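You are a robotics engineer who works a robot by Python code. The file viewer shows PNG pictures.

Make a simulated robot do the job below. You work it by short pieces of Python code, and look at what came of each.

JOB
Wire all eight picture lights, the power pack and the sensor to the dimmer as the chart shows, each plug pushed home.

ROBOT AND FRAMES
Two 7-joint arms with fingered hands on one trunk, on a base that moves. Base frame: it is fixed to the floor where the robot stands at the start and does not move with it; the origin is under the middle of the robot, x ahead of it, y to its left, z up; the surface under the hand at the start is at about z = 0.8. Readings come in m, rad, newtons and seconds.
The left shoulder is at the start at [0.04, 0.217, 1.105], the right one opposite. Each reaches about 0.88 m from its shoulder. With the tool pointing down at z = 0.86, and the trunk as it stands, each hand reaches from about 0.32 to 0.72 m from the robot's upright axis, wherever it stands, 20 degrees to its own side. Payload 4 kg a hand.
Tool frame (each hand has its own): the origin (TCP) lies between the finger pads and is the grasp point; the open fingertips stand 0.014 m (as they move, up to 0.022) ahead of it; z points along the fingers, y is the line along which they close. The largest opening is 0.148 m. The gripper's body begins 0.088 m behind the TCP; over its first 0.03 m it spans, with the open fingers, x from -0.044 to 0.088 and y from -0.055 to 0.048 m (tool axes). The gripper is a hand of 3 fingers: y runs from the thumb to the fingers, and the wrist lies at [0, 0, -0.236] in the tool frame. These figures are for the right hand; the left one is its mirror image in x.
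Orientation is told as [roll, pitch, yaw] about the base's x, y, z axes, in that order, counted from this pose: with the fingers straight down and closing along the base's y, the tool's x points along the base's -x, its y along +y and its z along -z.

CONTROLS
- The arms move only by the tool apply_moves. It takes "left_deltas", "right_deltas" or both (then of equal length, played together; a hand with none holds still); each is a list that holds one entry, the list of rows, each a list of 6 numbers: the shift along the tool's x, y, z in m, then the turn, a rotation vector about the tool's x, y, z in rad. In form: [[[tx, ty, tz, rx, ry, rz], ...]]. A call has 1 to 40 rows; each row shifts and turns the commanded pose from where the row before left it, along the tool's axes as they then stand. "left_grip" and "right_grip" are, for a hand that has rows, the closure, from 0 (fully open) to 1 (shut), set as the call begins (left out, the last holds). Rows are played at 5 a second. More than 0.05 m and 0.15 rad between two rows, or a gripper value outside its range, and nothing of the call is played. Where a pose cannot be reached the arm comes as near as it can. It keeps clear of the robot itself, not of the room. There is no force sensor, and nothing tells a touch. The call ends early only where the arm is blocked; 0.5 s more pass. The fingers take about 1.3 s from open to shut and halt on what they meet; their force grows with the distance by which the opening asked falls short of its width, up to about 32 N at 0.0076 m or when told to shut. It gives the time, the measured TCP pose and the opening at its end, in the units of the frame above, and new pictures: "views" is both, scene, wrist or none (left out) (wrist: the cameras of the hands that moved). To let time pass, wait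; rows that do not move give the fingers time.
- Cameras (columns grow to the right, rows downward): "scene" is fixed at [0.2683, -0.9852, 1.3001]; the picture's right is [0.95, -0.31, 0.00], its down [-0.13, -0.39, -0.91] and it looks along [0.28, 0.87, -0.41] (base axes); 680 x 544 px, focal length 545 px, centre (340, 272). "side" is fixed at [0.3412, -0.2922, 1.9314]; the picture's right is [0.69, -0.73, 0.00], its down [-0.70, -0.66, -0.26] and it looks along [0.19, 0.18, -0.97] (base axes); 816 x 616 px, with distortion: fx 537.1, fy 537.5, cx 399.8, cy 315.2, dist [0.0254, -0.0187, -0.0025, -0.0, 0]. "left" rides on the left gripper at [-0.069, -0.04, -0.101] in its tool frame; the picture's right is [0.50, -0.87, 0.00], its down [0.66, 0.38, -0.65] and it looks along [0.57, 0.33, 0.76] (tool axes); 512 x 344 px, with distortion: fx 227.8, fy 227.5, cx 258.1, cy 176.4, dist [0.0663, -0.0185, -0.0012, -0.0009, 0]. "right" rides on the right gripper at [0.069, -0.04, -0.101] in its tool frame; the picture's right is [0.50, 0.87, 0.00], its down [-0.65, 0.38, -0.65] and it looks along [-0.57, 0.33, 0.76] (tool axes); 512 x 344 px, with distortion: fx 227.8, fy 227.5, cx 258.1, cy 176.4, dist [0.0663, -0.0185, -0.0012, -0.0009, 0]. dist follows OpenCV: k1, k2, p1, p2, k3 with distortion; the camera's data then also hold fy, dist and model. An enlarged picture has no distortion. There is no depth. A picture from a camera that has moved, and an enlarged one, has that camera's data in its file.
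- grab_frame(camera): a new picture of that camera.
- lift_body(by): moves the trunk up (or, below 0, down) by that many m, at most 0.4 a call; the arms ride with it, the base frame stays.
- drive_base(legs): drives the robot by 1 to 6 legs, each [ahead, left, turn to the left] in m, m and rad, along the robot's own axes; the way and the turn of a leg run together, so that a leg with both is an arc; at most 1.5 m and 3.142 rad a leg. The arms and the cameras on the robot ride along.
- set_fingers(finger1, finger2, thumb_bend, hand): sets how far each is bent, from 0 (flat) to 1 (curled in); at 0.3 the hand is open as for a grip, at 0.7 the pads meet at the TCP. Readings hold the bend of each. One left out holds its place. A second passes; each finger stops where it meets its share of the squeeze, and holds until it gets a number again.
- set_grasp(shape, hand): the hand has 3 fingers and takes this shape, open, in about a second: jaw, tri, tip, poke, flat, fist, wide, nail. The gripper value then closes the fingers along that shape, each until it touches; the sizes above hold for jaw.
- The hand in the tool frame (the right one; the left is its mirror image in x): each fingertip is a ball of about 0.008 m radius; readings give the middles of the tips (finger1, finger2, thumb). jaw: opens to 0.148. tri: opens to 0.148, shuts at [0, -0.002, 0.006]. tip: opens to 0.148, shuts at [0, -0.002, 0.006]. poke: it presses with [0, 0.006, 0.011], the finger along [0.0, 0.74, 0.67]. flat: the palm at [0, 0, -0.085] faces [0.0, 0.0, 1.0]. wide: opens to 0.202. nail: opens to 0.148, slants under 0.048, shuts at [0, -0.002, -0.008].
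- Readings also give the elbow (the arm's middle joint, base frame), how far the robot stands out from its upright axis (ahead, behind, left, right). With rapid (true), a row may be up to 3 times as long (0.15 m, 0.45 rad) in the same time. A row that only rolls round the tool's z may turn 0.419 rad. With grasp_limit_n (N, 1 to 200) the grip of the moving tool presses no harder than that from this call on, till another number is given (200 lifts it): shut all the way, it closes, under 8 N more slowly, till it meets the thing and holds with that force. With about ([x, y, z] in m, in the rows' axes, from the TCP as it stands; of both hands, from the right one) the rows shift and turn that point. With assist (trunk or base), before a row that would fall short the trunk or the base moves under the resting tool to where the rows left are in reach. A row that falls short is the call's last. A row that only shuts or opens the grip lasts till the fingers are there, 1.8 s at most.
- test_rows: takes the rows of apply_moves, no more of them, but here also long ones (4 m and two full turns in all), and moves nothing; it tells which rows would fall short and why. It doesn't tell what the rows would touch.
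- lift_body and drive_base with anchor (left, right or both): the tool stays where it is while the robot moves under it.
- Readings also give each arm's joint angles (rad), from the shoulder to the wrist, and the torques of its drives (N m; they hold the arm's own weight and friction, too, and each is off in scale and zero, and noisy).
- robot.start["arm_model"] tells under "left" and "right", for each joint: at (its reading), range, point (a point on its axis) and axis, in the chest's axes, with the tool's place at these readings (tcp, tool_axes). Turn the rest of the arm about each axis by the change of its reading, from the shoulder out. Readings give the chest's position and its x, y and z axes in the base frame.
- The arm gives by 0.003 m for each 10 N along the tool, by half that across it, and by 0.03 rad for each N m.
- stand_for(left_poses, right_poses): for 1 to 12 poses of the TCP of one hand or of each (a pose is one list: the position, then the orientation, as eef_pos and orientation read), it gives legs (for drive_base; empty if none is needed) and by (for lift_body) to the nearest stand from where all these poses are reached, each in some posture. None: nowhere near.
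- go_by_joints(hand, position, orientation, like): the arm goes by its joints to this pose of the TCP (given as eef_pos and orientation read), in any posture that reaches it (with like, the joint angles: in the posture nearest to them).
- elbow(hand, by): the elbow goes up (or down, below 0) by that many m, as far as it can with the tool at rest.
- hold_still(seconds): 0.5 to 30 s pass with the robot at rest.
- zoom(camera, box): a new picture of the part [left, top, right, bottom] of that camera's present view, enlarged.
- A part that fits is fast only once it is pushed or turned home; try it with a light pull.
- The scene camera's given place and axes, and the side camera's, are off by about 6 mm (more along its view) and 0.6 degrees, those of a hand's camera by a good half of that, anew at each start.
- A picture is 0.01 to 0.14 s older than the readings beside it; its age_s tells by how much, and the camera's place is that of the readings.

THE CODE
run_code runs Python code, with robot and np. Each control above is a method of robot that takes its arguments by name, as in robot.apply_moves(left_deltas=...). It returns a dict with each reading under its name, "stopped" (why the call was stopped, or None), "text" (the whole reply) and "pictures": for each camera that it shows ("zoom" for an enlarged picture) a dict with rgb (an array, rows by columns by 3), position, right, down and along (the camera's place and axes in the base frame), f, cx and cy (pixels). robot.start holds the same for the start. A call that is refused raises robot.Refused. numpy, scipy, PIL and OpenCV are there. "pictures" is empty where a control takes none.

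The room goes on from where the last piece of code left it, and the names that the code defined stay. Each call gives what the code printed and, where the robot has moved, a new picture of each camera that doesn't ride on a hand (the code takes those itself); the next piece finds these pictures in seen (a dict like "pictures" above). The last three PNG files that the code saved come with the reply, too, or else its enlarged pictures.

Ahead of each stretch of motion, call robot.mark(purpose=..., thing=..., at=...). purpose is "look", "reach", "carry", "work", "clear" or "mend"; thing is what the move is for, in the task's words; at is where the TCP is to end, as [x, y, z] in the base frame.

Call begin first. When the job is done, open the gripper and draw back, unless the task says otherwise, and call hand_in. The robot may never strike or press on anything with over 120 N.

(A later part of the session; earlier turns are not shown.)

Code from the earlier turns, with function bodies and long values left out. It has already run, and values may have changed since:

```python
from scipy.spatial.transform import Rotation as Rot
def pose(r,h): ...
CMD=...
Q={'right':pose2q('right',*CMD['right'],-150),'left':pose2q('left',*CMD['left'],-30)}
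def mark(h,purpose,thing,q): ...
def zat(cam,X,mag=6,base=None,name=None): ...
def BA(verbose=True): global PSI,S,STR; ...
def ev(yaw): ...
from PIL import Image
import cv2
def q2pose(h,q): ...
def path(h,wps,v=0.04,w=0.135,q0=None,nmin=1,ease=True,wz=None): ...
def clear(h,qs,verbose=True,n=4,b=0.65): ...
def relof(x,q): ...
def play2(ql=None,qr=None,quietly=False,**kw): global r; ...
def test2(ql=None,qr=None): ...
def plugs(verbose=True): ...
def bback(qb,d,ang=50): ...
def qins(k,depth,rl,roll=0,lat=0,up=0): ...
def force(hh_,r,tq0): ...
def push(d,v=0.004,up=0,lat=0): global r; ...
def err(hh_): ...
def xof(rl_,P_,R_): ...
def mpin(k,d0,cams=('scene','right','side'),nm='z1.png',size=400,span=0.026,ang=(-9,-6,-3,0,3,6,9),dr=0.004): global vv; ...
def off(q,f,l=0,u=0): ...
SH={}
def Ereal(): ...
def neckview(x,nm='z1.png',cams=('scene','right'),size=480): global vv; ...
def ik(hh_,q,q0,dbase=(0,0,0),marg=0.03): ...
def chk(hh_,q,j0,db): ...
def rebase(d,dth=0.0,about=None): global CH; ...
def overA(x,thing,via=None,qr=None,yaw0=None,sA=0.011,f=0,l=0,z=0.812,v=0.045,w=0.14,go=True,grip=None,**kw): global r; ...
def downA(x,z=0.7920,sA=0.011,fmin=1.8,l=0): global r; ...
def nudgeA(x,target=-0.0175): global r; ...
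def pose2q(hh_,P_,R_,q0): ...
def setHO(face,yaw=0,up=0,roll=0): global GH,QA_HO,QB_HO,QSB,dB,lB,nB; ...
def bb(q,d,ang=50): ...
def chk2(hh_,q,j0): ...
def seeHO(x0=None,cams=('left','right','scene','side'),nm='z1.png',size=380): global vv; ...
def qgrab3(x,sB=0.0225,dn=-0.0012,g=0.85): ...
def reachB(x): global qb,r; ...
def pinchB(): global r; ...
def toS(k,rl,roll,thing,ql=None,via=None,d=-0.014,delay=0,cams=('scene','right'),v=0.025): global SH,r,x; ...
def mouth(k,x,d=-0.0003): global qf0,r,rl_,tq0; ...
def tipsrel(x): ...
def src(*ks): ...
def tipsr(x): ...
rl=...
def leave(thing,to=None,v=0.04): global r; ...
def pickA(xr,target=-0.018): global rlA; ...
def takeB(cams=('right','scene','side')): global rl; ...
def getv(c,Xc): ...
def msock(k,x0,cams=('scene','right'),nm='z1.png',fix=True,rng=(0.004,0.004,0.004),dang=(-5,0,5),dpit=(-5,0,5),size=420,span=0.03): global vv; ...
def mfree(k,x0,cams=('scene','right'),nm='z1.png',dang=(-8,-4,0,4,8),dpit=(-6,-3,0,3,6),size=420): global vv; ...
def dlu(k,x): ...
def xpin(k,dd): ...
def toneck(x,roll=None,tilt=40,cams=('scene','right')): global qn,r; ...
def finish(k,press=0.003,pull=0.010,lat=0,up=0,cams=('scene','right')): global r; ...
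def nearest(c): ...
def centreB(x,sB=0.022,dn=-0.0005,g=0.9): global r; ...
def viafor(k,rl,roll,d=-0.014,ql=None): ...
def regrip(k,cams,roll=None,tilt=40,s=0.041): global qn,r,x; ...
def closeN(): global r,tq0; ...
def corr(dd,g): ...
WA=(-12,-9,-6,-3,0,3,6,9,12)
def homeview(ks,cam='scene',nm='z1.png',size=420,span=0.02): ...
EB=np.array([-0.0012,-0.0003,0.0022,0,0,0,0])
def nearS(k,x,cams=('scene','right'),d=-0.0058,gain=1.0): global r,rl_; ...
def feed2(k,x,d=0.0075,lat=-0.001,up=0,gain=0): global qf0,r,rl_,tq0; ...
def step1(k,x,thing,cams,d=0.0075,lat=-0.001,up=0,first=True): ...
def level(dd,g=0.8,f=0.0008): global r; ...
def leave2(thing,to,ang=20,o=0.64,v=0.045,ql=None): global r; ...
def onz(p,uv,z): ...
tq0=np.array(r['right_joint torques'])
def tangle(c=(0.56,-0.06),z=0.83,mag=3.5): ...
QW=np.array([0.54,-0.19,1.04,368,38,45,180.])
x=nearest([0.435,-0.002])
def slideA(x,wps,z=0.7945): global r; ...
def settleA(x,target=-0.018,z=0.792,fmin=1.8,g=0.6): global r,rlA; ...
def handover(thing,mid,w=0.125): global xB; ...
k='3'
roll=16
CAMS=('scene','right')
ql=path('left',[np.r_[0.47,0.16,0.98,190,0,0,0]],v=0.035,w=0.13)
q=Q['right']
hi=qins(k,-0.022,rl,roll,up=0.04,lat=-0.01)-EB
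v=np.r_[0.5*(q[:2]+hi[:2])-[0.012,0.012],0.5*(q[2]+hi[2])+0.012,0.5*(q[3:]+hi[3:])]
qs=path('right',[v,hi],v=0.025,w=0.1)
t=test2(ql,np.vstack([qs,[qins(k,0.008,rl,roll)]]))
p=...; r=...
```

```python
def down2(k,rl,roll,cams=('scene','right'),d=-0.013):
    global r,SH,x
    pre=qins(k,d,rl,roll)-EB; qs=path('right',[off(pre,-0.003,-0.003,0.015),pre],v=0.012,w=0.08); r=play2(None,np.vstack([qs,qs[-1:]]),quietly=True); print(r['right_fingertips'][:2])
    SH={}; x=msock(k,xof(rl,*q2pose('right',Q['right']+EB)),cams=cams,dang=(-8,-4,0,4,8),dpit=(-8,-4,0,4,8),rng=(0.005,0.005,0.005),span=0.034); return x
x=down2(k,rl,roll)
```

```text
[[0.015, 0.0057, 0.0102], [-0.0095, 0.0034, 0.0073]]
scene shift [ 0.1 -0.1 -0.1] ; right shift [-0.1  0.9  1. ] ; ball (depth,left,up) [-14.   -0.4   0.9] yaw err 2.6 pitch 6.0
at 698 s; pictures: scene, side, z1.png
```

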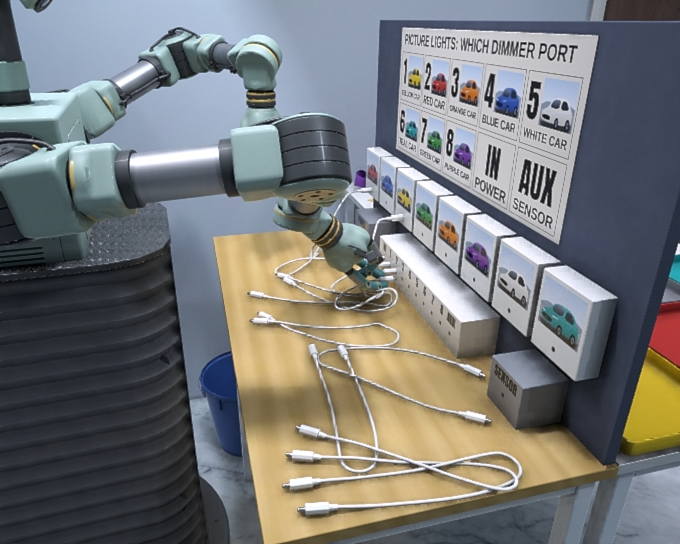

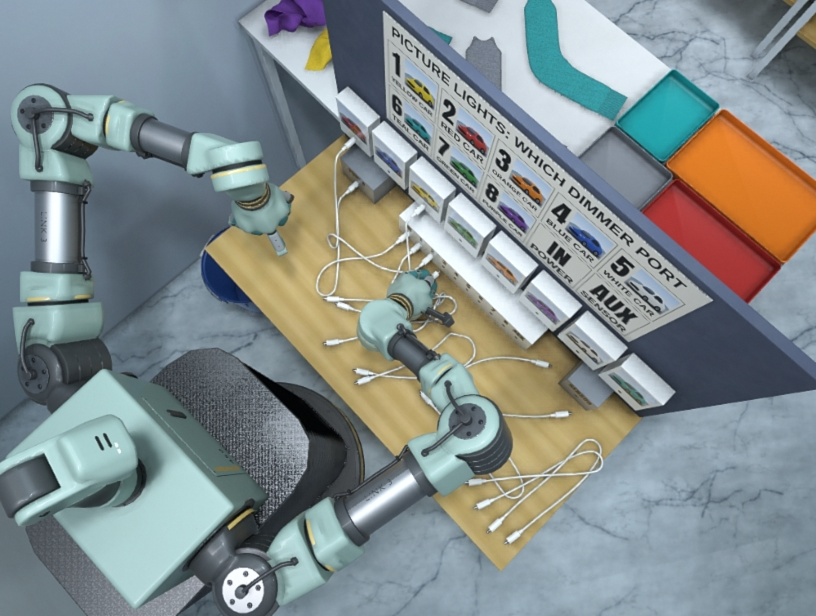

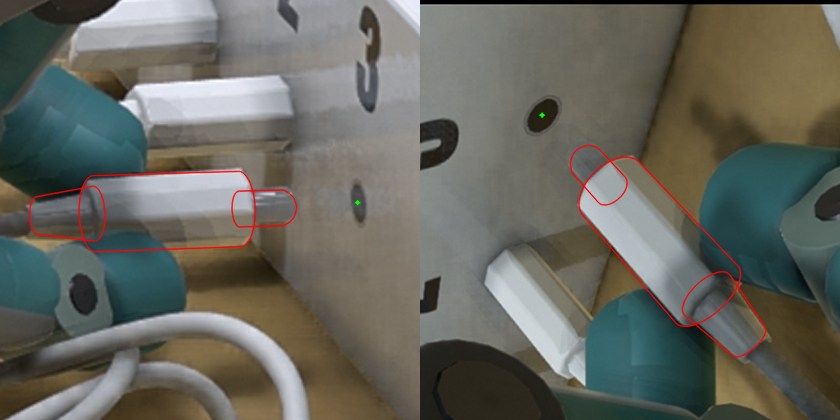

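```python
tipsrel(x)
x,dd=step1(k,x,'plug F1 into dimmer port 3',CAMS,d=0.007,lat=0.0,up=0.0)
```

```text
tips in plug frame (s from face, left, up) [[22.2, -8.3, -8.4], [21.1, 14.1, 2.0], [73.3, 6.7, 8.7]]
scene shift [ 0.1 -0.1 -0.2] ; right shift [-1.9  2.2  1.1] ; ball (depth,left,up) [-9.3 -0.3  1.8] yaw err 0.5 pitch 0.5
scene shift [ 0.1 -0.  -0. ] ; right shift [-2.   1.9  0.6] ; ball (depth,left,up) [-5.  -2.7  1.8] yaw err -2.9 pitch -2.6
at 700 s; pictures: scene, side, z1.png, z2.png
```

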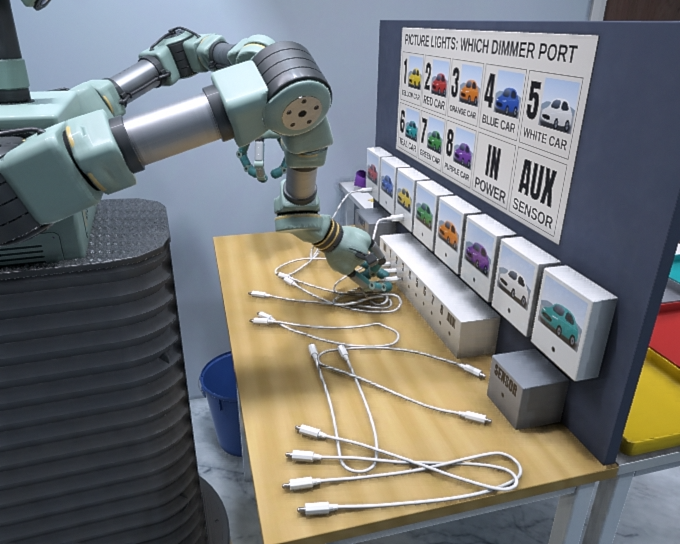

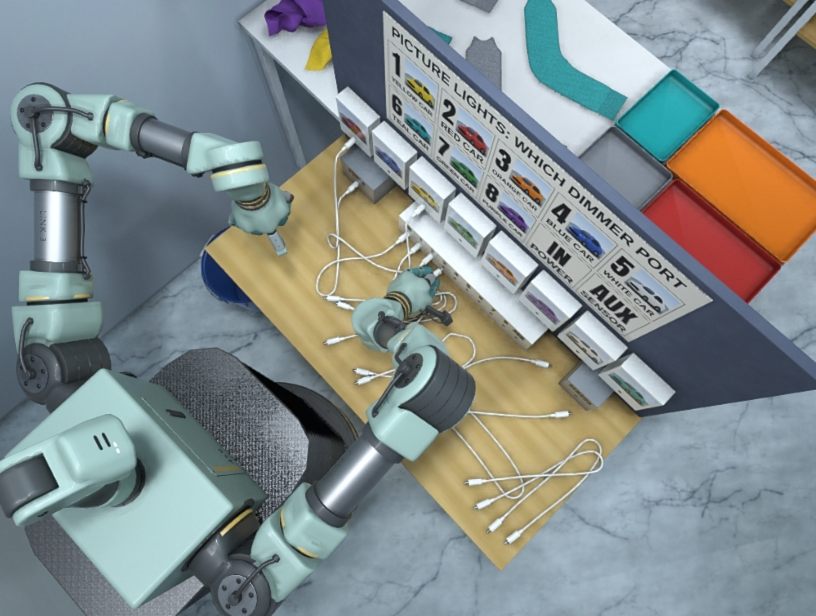

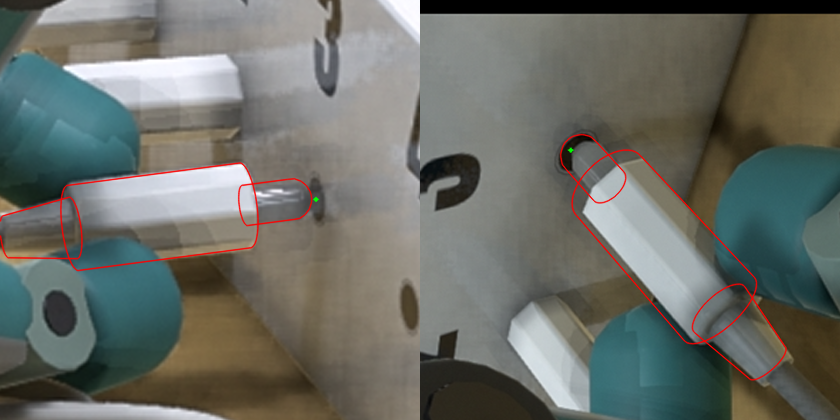

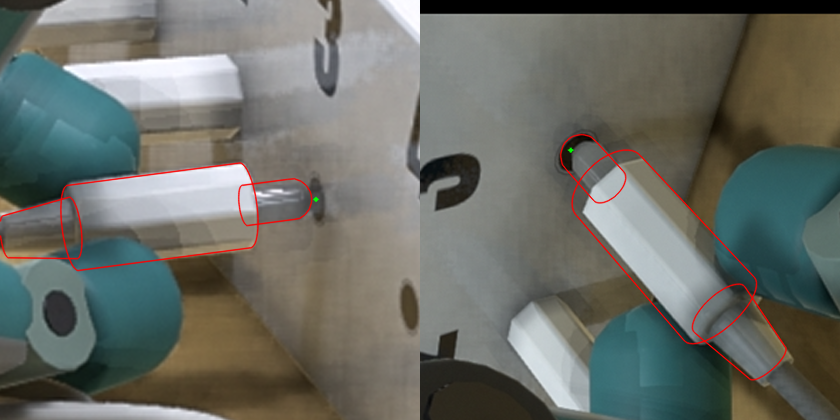

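```python
print(r['right_joint angles'],Q['right'].round(3),(err('right')[:3]*1000).round(1))
x0=x.copy(); x0[:3]+=[0,0.001,-0.0007]
x=msock(k,x0,cams=CAMS,fix=True,rng=(0.002,0.002,0.002),dang=(-3,0,3),dpit=(-3,0,3),size=600,span=0.026); tipsrel(x)
```

```text
[1.953, 0.061, -2.539, 1.855, -2.868, 1.045, 2.445] [  0.663  -0.079   0.823 352.106  50.797  16.    180.   ] [-3.4 -2.2  7.3]
scene shift [ 0.1 -0.  -0. ] ; right shift [-2.   1.9  0.7] ; ball (depth,left,up) [-5.  -1.8  1. ] yaw err -0.2 pitch -0.2
tips in plug frame (s from face, left, up) [[22.4, -7.4, -8.9], [21.3, 15.2, 1.3], [73.5, 7.6, 8.2]]
at 700 s; pictures: z1.png
```

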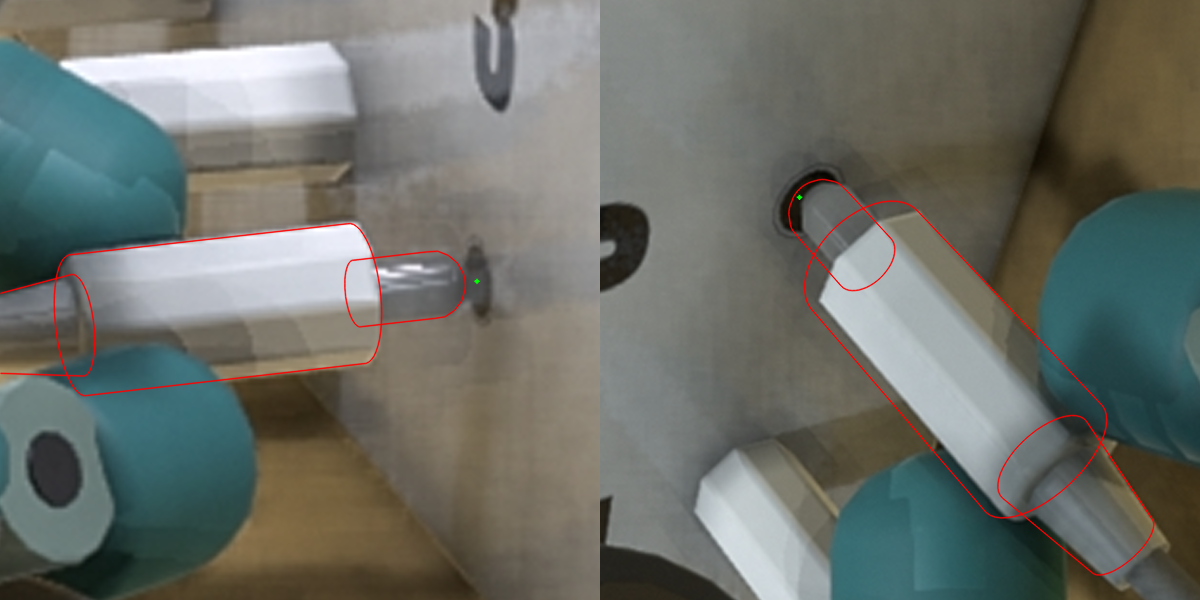

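```python
rl_=relof(x,Q['right']); q=Q['right'].copy(); q[4]-=3; q[5]-=3; q[3]+=1; P_,R_=q2pose('right',q); q[:3]+=S[k]-0.005*ev(PSI)-(P_+R_@rl_[0])
t=test2(None,[q,off(q,0.013)]); print(t[:200])
if 'every row' in t:
    r=play2(None,[0.5*(q+Q['right']),q,q]); x=msock(k,xof(rl_,*q2pose('right',Q['right'])),cams=CAMS,fix=True,rng=(0.003,0.003,0.003),dang=(-3,0,3),dpit=(-3,0,3),size=600,span=0.026)
```

```text
every row is in reach
right t 701.7 rows 3 err [-2.8 -1.6  7.9] [-53.  -7.  -1.] q [ 1.96  0.09 -2.5   1.83 -2.75  0.98  2.3 ] [0.64, 0.69, 1.0]
scene shift [0.1 0.  0.1] ; right shift [-1.7  2.   1. ] ; ball (depth,left,up) [-5.7  0.1 -0.2] yaw err -1.5 pitch 0.7
at 702 s; pictures: scene, side, z1.png
```

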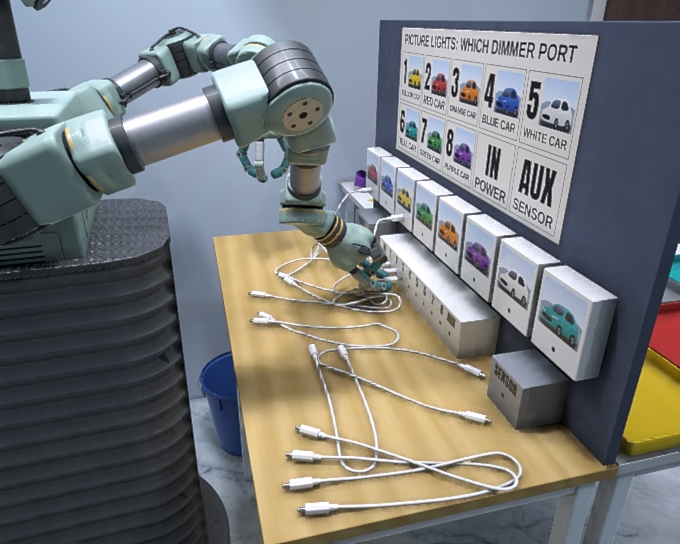

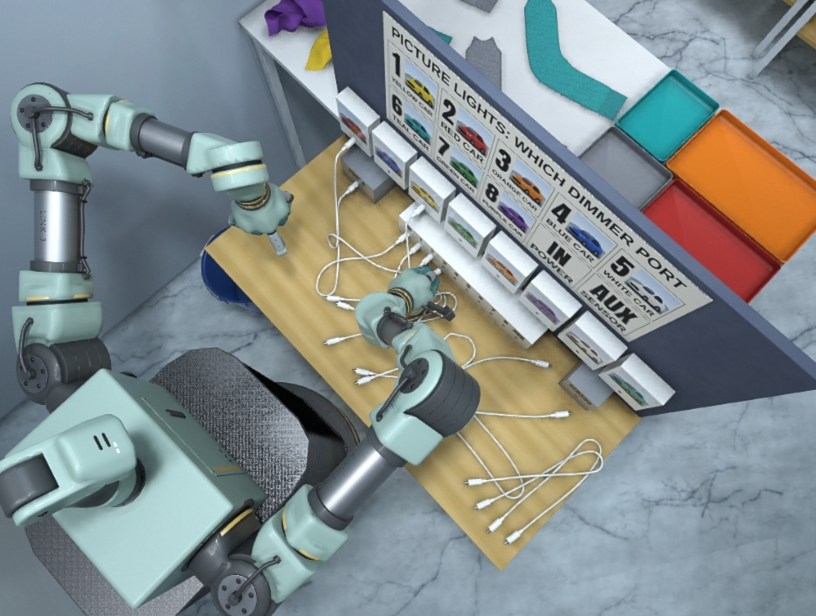

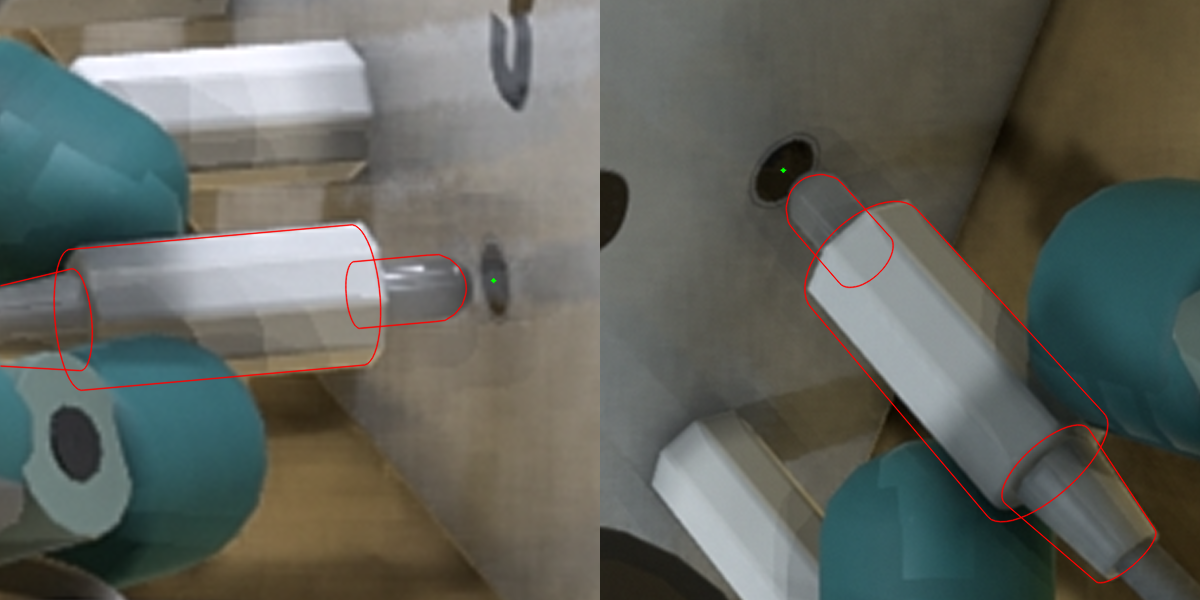

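```python
def resync(hh_,e=None):
    P_,R_=pose(r,hh_); e=np.array([0.0008,-0.0018,0.0045]) if e is None else np.array(e)
    R_=R_@Rot.from_rotvec([0.002,-0.001,-0.003]).as_matrix() if hh_=='right' else R_
    Q[hh_]=pose2q(hh_,P_-e,R_,Q[hh_]); CMD[hh_]=q2pose(hh_,Q[hh_])
resync('right'); print(Q['right'].round(3))
x=msock(k,x,cams=CAMS,fix=True,rng=(0.002,0.002,0.002),dang=(-3,0,3),dpit=(-3,0,3),size=420,span=0.026)
x,dd=step1(k,x,'plug F1 into dimmer port 3',CAMS,d=0.007,lat=0.0005,up=0.0,first=False)
```

```text
[  0.658  -0.079   0.826 353.589  44.958  13.155 180.   ]
scene shift [ 0.1 -0.  -0. ] ; right shift [0.7 0.1 0.6] ; ball (depth,left,up) [-5.1 -0.3  0.1] yaw err -4.9 pitch -1.3
scene shift [ 0.1 -0.  -0. ] ; right shift [ 0.5 -0.1  0.1] ; ball (depth,left,up) [-5.4 -0.6 -0.2] yaw err -1.7 pitch -0.4
[[0.0136, 0.0086, 0.0105], [-0.0095, 0.0042, 0.007]] F [ 5.8 -0.2  0.5]
depth 1.4 mm (home 6.8) yaw err -3.1 pitch -3.1
at 704 s; pictures: scene, side, z2.png, z1.png
```

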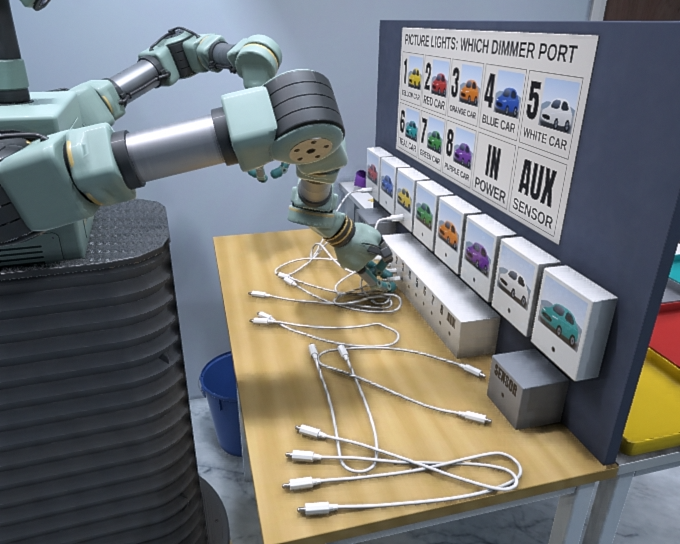

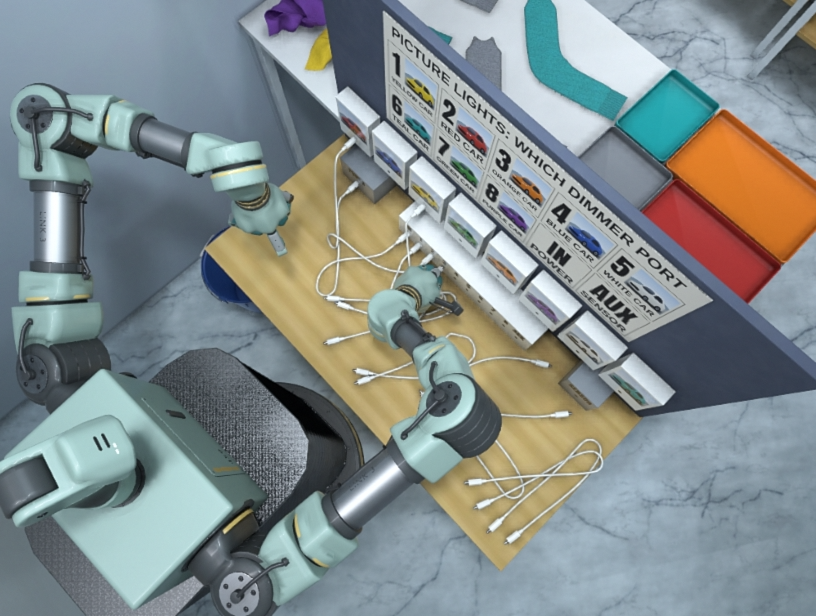

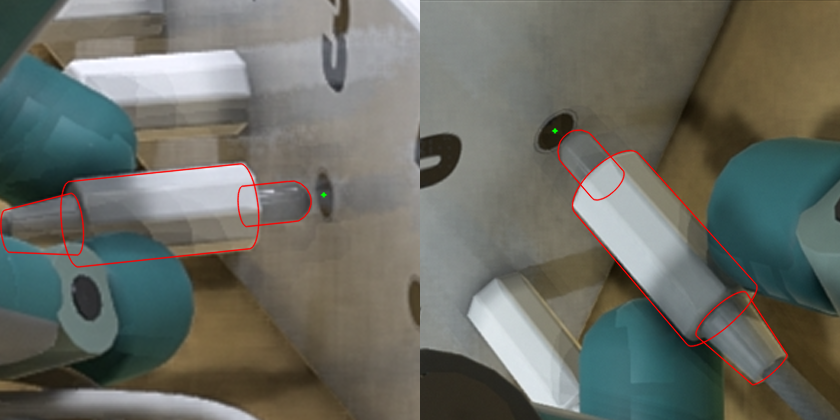

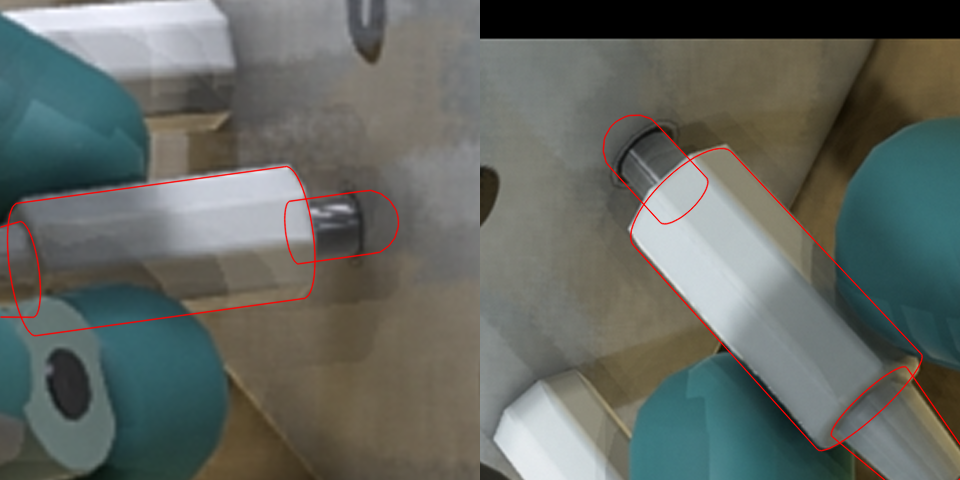

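```python
mark('right','work','plug for the orange light, port 3',Q['right'])
level(dd); dd=regrip(k,CAMS,roll=16,tilt=38); print(dd)
```

```text
depth 2.0 mm (home 6.8) yaw err -1.7 pitch -0.6
clear [('f10', 'table', 15), ('thumbk', 'dimmer', 18)]
depth 1.9 mm (home 6.8) yaw err -0.8 pitch 0.7
tips in plug frame (s from face, left, up) [[39.6, -16.3, -8.8], [39.7, 18.3, 1.4], [81.4, -6.1, 18.9]]
err [ 2.1 -3.   4.4]
(np.float64(0.0018969182121475294), np.float64(-0.7541152906981781), np.float64(0.6708667994601722))
at 707 s; pictures: scene, side, z2.png, z1.png
```

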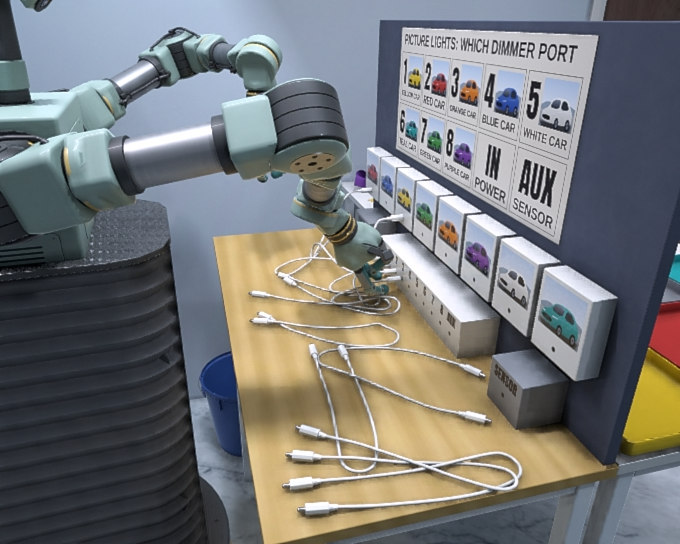

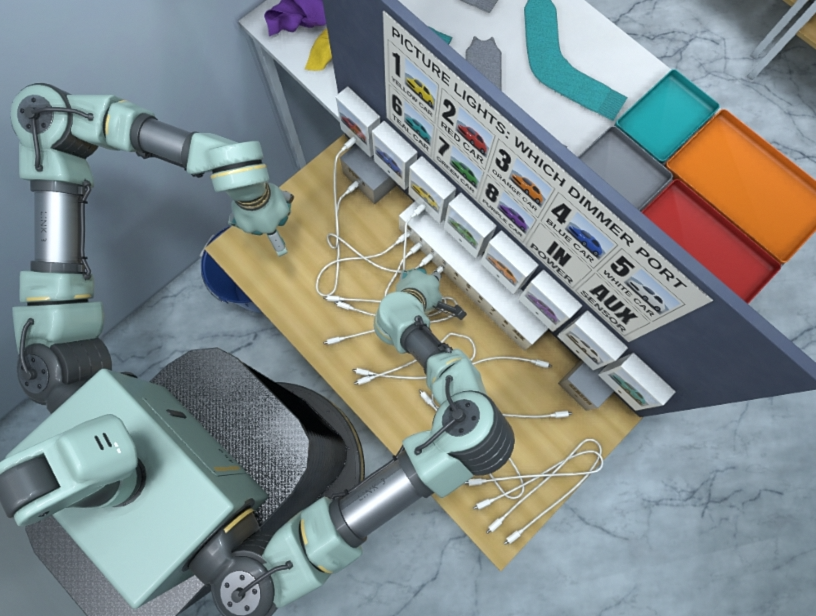

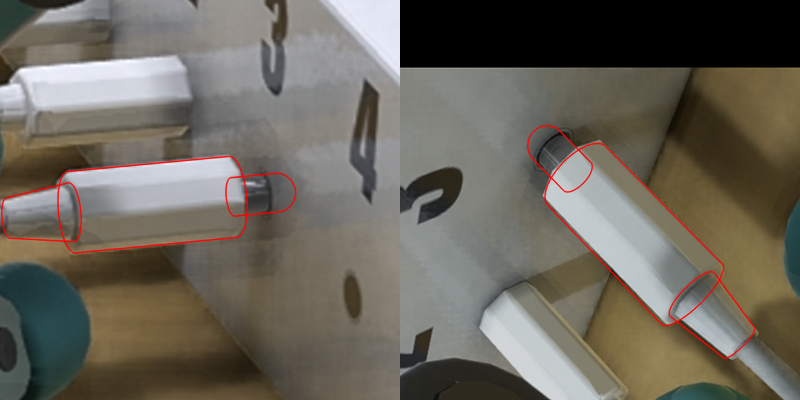

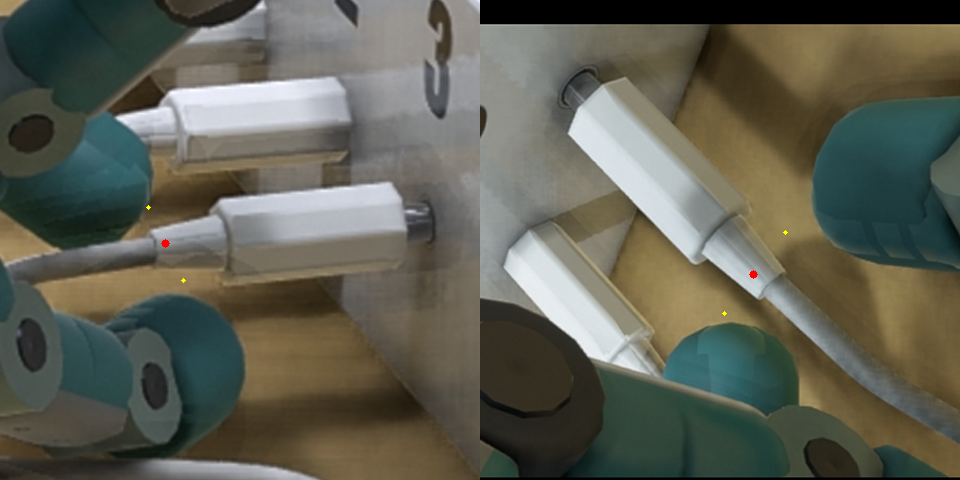

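```python
closeN(); push(0.009,v=0.004); dd=mpin(k,0.004,cams=CAMS,dr=0.003,ang=WA)
```

```text
[[0.0084, 0.0032, 0.0071], [-0.0089, 0.0032, 0.0069]] [ 2.9 -0.4  0.9]
right t 709.9 rows 4 err [-3.  -1.1  3.7] [-7. 11.  1.] q [ 1.85  0.3  -2.26  1.77 -2.56  0.9   1.87] [0.7, 0.69, 1.0]
[[0.0074, 0.002, 0.0061], [-0.0079, 0.0028, 0.0068]] F [ 7.4 -0.3  2.2]
depth 2.7 mm (home 6.8) yaw err 1.1 pitch 1.7
at 710 s; pictures: scene, side, z1.png
```

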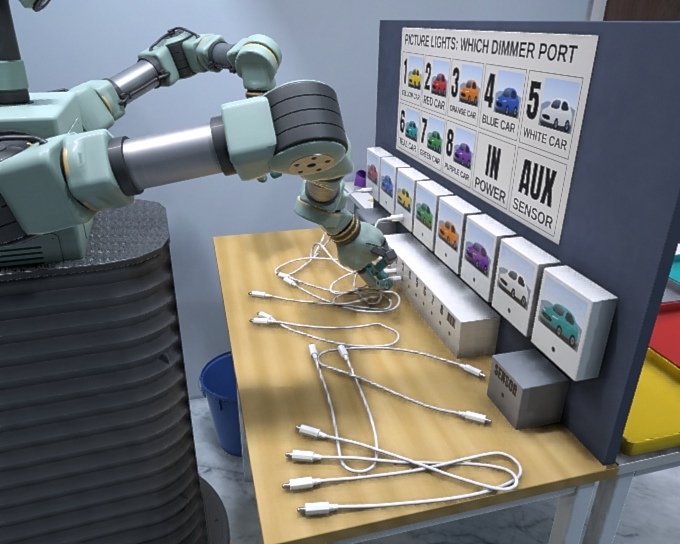

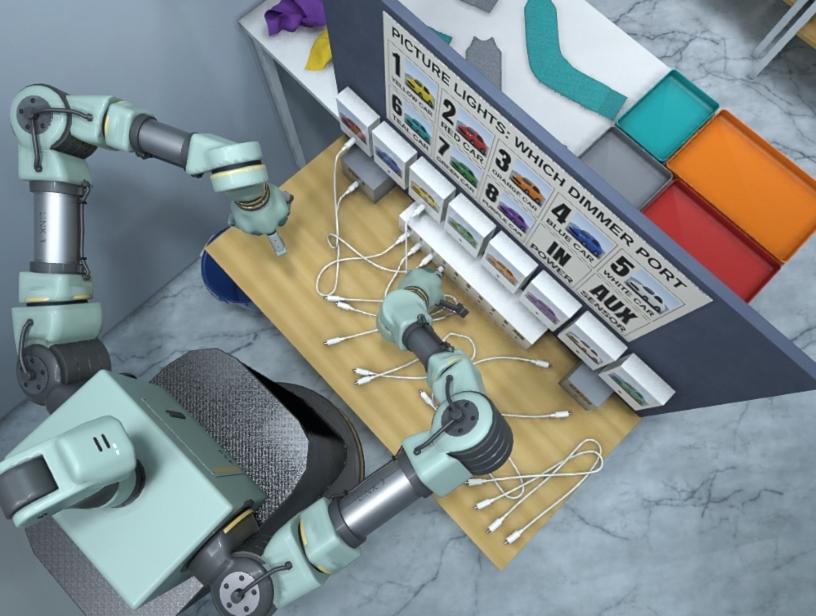

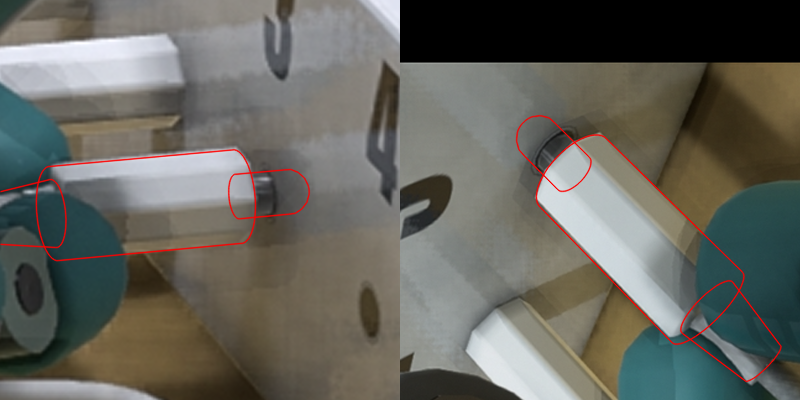

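```python
push(0.004,v=0.002,**corr(dd,0.4)); dd=mpin(k,0.005,cams=CAMS,dr=0.003,ang=WA)
```

```text
right t 711.1 rows 3 err [-3.2 -1.9  2.7] [-13.  10.   1.] q [ 1.84  0.3  -2.26  1.76 -2.54  0.89  1.86] [0.68, 0.68, 1.0]
[[0.0067, 0.0057, 0.008], [-0.0085, 0.0056, 0.0079]] F [10.5 -0.5  2.7]
depth 3.6 mm (home 6.8) yaw err -3.2 pitch -5.8
at 711 s; pictures: scene, side, z1.png
```

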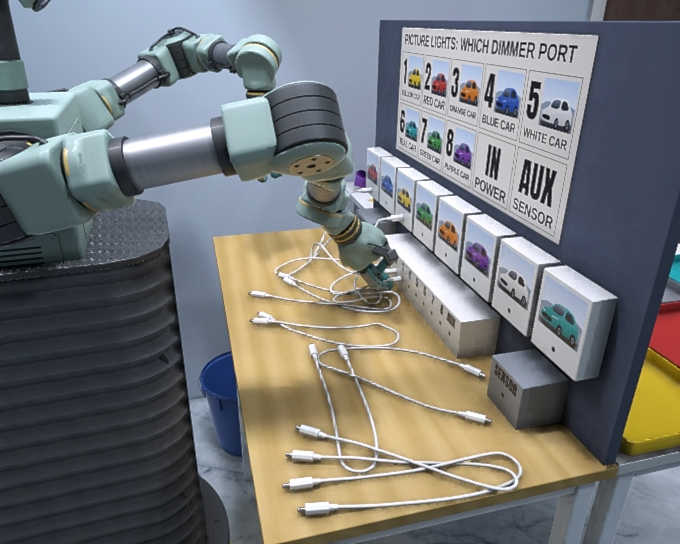

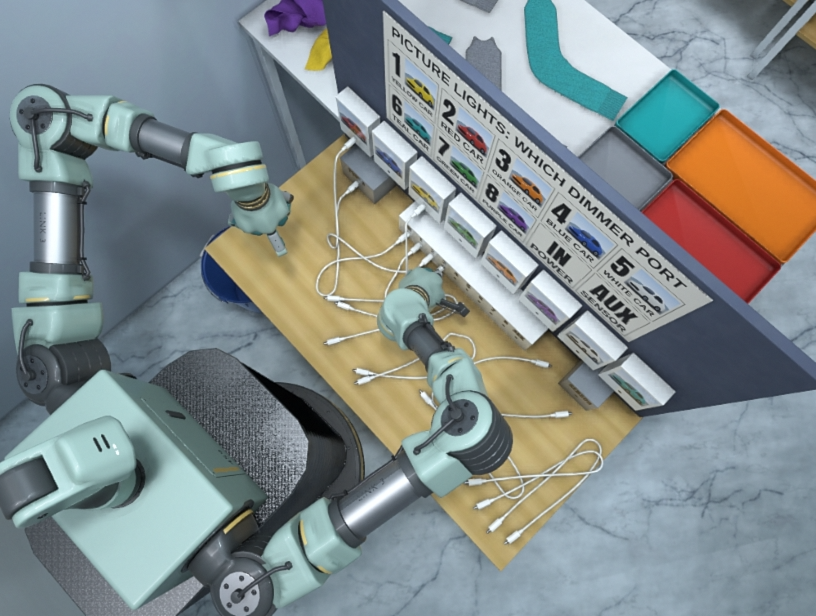

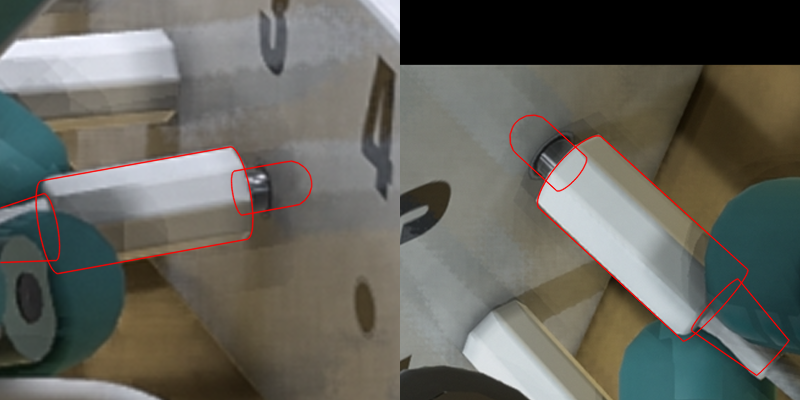

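```python
push(0.002,v=0.002,**corr(dd,0.4)); dd=mpin(k,0.005,cams=CAMS,dr=0.003,ang=WA)
```

```text
right t 712.3 rows 3 err [ 0.2 -1.4  3.9] [-5.  8.  2.] q [ 1.84  0.3  -2.26  1.74 -2.53  0.88  1.85] [0.66, 0.67, 1.0]
[[0.0104, 0.0109, 0.0076], [-0.007, 0.0109, 0.0083]] F [ 1.4 -1.3 -0.7]
depth 7.3 mm (home 6.8) yaw err 0.8 pitch -5.0
at 712 s; pictures: scene, side, z1.png
```

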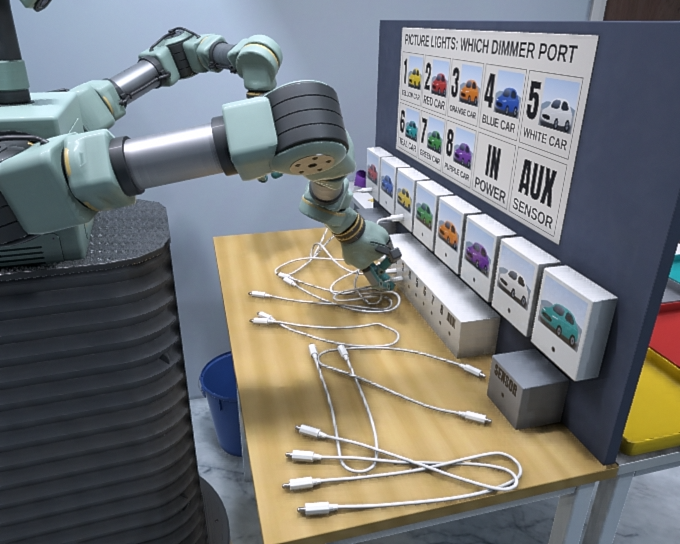

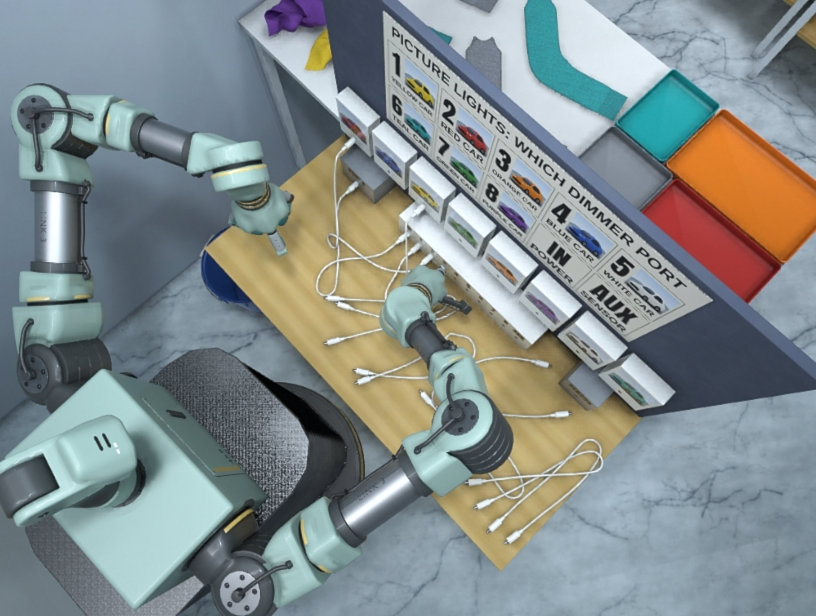

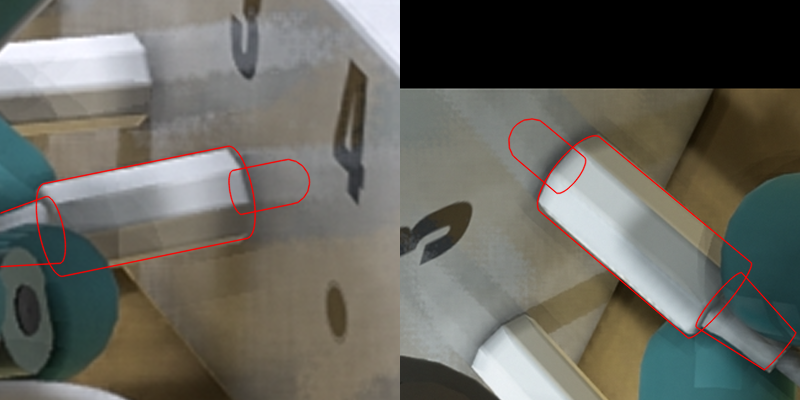

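```python
mark('right','clear','plug in port 3',QW)
r=robot.set_fingers(finger1=0.635,finger2=0.635,hand='right'); print(r['right_fingertips'],force('right',r,tq0))
dd=mpin(k,0.006,cams=CAMS,dr=0.002,ang=WA,nm='z2.png'); tipsrel(xpin(k,dd)); homeview(['2','3'])
```

```text
[[0.0179, 0.0119, 0.0075], [-0.0172, 0.0124, 0.0074], [0.0001, 0.0277, -0.0386]] [-0.2 -0.2  1.3]
depth 7.6 mm (home 6.8) yaw err -1.5 pitch -5.0
tips in plug frame (s from face, left, up) [[30.9, -15.3, -7.1], [31.5, 18.4, 2.4], [69.2, -6.7, 26.8]]
at 713 s; pictures: scene, side, z2.png, z1.png
```

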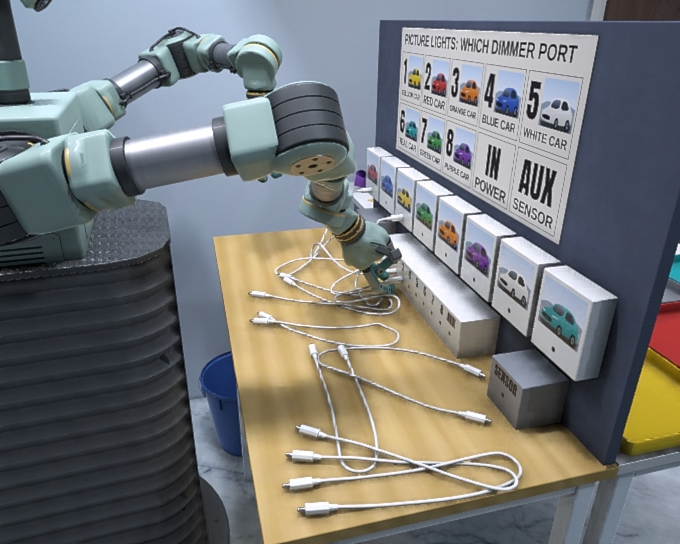

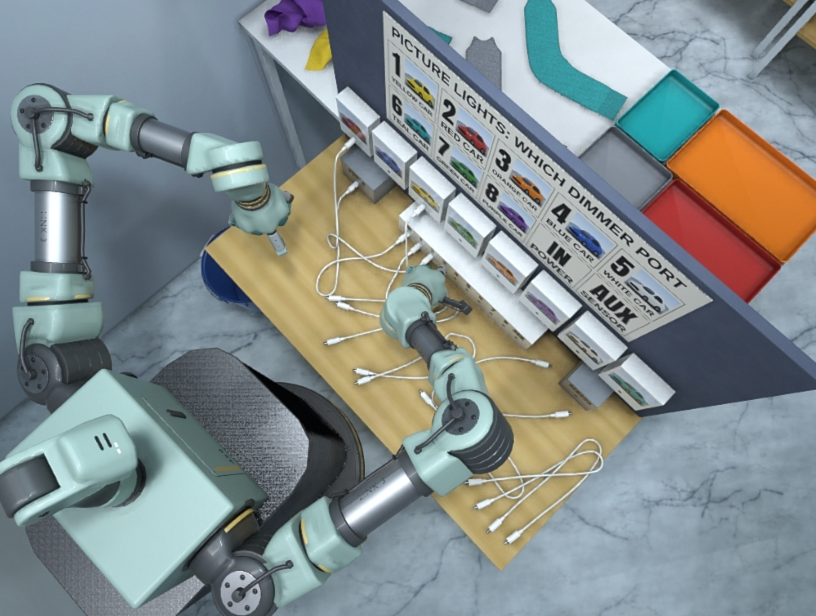

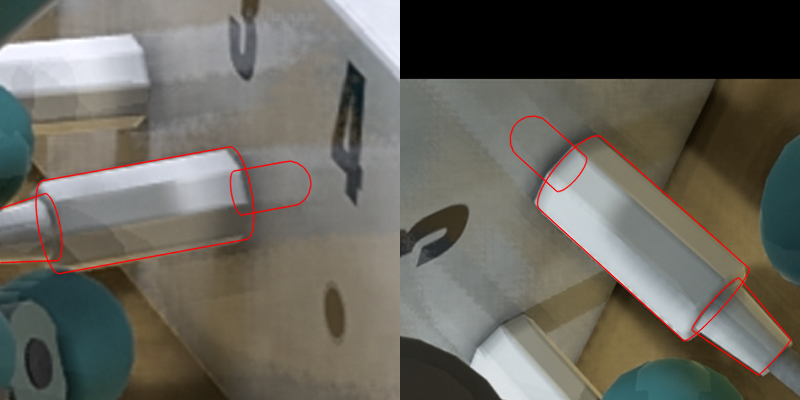

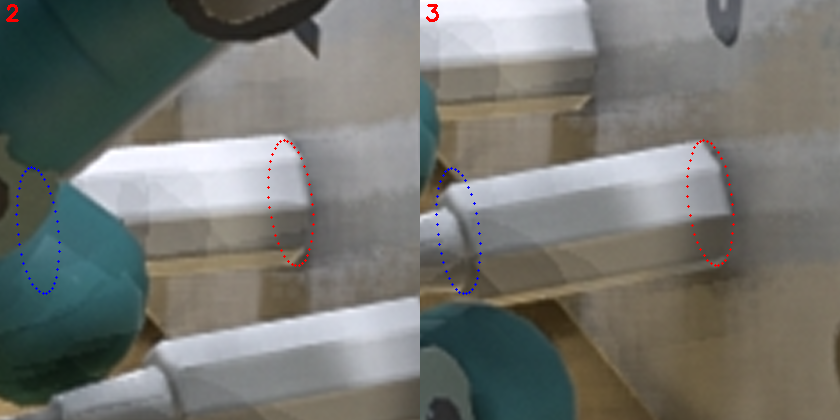

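```python
def retreat(to,ang=20,v=0.045,ql=None):
    global r
    q=Q['right'].copy(); b=bback(q,0.035,ang=ang)
    mid=np.r_[0.4*b[:2]+0.6*to[:2],0.4*b[2]+0.6*to[2],0.5*(b[3:]+to[3:])]
    for dt in (0,-8,-14,8):
        m=mid.copy(); m[4]+=dt; qs=np.vstack([[bback(q,0.012,ang=ang)],path('right',[b,m,to],q0=bback(q,0.012,ang=ang),v=v,w=0.13)])
        if 'every row' in test2(ql,qs): r=play2(ql,qs,quietly=True); return True
    print('no way'); return False
retreat(QW); homeview(['IN','1','2','3'],size=360)
PL=plugs(False); print(np.round(np.array(PL),3) if not isinstance(PL,dict) else PL)
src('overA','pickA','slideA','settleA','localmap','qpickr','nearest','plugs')
```

```text
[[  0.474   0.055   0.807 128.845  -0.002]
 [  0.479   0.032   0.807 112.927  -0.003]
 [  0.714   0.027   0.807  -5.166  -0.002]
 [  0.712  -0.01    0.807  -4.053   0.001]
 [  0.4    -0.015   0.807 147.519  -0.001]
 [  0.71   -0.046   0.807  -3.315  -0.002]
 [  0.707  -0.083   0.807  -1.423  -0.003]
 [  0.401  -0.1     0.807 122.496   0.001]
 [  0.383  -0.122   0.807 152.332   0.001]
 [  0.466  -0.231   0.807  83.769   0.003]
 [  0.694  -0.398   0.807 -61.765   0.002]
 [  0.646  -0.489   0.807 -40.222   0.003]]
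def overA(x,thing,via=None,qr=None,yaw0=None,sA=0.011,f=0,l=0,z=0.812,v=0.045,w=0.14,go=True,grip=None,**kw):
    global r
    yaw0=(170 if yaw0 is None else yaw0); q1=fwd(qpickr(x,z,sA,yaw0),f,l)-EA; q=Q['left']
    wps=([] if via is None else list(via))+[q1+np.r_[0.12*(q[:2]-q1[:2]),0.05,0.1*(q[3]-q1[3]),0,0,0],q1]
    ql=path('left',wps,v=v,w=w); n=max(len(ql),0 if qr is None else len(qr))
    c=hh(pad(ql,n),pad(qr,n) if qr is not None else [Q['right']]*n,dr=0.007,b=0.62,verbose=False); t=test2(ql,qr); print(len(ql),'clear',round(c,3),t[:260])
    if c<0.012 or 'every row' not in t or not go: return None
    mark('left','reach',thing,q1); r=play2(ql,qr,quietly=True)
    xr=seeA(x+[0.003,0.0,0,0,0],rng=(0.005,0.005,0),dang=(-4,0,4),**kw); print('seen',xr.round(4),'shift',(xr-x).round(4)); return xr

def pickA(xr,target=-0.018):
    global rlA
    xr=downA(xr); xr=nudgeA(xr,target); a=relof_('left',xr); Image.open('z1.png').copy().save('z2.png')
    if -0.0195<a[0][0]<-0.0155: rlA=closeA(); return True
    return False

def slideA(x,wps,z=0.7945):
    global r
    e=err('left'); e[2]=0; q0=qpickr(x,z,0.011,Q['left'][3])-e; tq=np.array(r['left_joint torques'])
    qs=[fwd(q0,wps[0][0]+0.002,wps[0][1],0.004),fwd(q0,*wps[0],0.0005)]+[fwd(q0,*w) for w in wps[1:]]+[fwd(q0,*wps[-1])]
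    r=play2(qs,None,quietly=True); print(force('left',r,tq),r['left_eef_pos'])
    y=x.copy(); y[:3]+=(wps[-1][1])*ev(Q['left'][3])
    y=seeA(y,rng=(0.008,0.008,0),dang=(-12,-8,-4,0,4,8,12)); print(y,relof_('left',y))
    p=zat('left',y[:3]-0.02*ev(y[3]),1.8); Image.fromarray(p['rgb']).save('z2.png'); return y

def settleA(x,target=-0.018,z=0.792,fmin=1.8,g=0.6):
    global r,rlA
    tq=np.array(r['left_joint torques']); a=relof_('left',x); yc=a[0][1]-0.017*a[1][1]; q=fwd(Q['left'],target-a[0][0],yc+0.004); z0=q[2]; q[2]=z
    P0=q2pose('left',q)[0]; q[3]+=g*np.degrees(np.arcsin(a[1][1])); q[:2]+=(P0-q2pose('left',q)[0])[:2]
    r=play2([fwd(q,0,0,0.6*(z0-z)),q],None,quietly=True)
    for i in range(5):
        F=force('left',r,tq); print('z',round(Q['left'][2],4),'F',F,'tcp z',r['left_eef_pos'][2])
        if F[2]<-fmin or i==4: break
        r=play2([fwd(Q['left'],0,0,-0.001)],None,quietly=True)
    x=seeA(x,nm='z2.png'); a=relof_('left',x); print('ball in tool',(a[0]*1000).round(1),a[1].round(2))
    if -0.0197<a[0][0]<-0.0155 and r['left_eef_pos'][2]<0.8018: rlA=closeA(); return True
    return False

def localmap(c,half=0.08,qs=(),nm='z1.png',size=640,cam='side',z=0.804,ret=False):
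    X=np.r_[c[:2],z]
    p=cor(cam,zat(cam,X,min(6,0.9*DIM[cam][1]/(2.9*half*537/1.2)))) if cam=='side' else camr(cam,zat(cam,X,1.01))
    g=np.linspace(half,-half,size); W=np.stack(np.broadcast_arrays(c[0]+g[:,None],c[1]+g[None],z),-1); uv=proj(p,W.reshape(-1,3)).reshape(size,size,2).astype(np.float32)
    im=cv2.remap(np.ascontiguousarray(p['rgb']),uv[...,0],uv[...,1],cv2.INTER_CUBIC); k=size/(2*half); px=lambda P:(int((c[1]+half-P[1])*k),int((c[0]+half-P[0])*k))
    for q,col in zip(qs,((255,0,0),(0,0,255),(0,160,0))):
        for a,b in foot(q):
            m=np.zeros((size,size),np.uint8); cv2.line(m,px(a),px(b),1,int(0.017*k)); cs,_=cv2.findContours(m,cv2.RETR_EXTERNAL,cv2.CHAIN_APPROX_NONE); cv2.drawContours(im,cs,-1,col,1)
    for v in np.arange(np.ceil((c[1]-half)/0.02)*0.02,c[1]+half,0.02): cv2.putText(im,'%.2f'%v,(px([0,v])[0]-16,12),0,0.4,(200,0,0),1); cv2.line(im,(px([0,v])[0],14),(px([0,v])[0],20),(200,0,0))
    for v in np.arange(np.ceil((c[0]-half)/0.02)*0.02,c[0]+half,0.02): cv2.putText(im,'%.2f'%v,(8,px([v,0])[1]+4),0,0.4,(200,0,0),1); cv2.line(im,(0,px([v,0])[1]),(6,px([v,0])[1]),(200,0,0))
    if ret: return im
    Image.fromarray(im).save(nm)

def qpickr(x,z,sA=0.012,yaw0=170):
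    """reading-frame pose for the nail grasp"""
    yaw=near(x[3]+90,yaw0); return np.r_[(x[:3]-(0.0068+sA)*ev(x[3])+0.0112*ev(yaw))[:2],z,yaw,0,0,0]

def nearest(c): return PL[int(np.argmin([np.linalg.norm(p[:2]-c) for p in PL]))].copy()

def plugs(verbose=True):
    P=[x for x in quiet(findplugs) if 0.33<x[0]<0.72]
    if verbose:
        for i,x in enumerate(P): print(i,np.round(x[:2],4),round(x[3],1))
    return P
at 716 s; pictures: scene, side, z1.png
```

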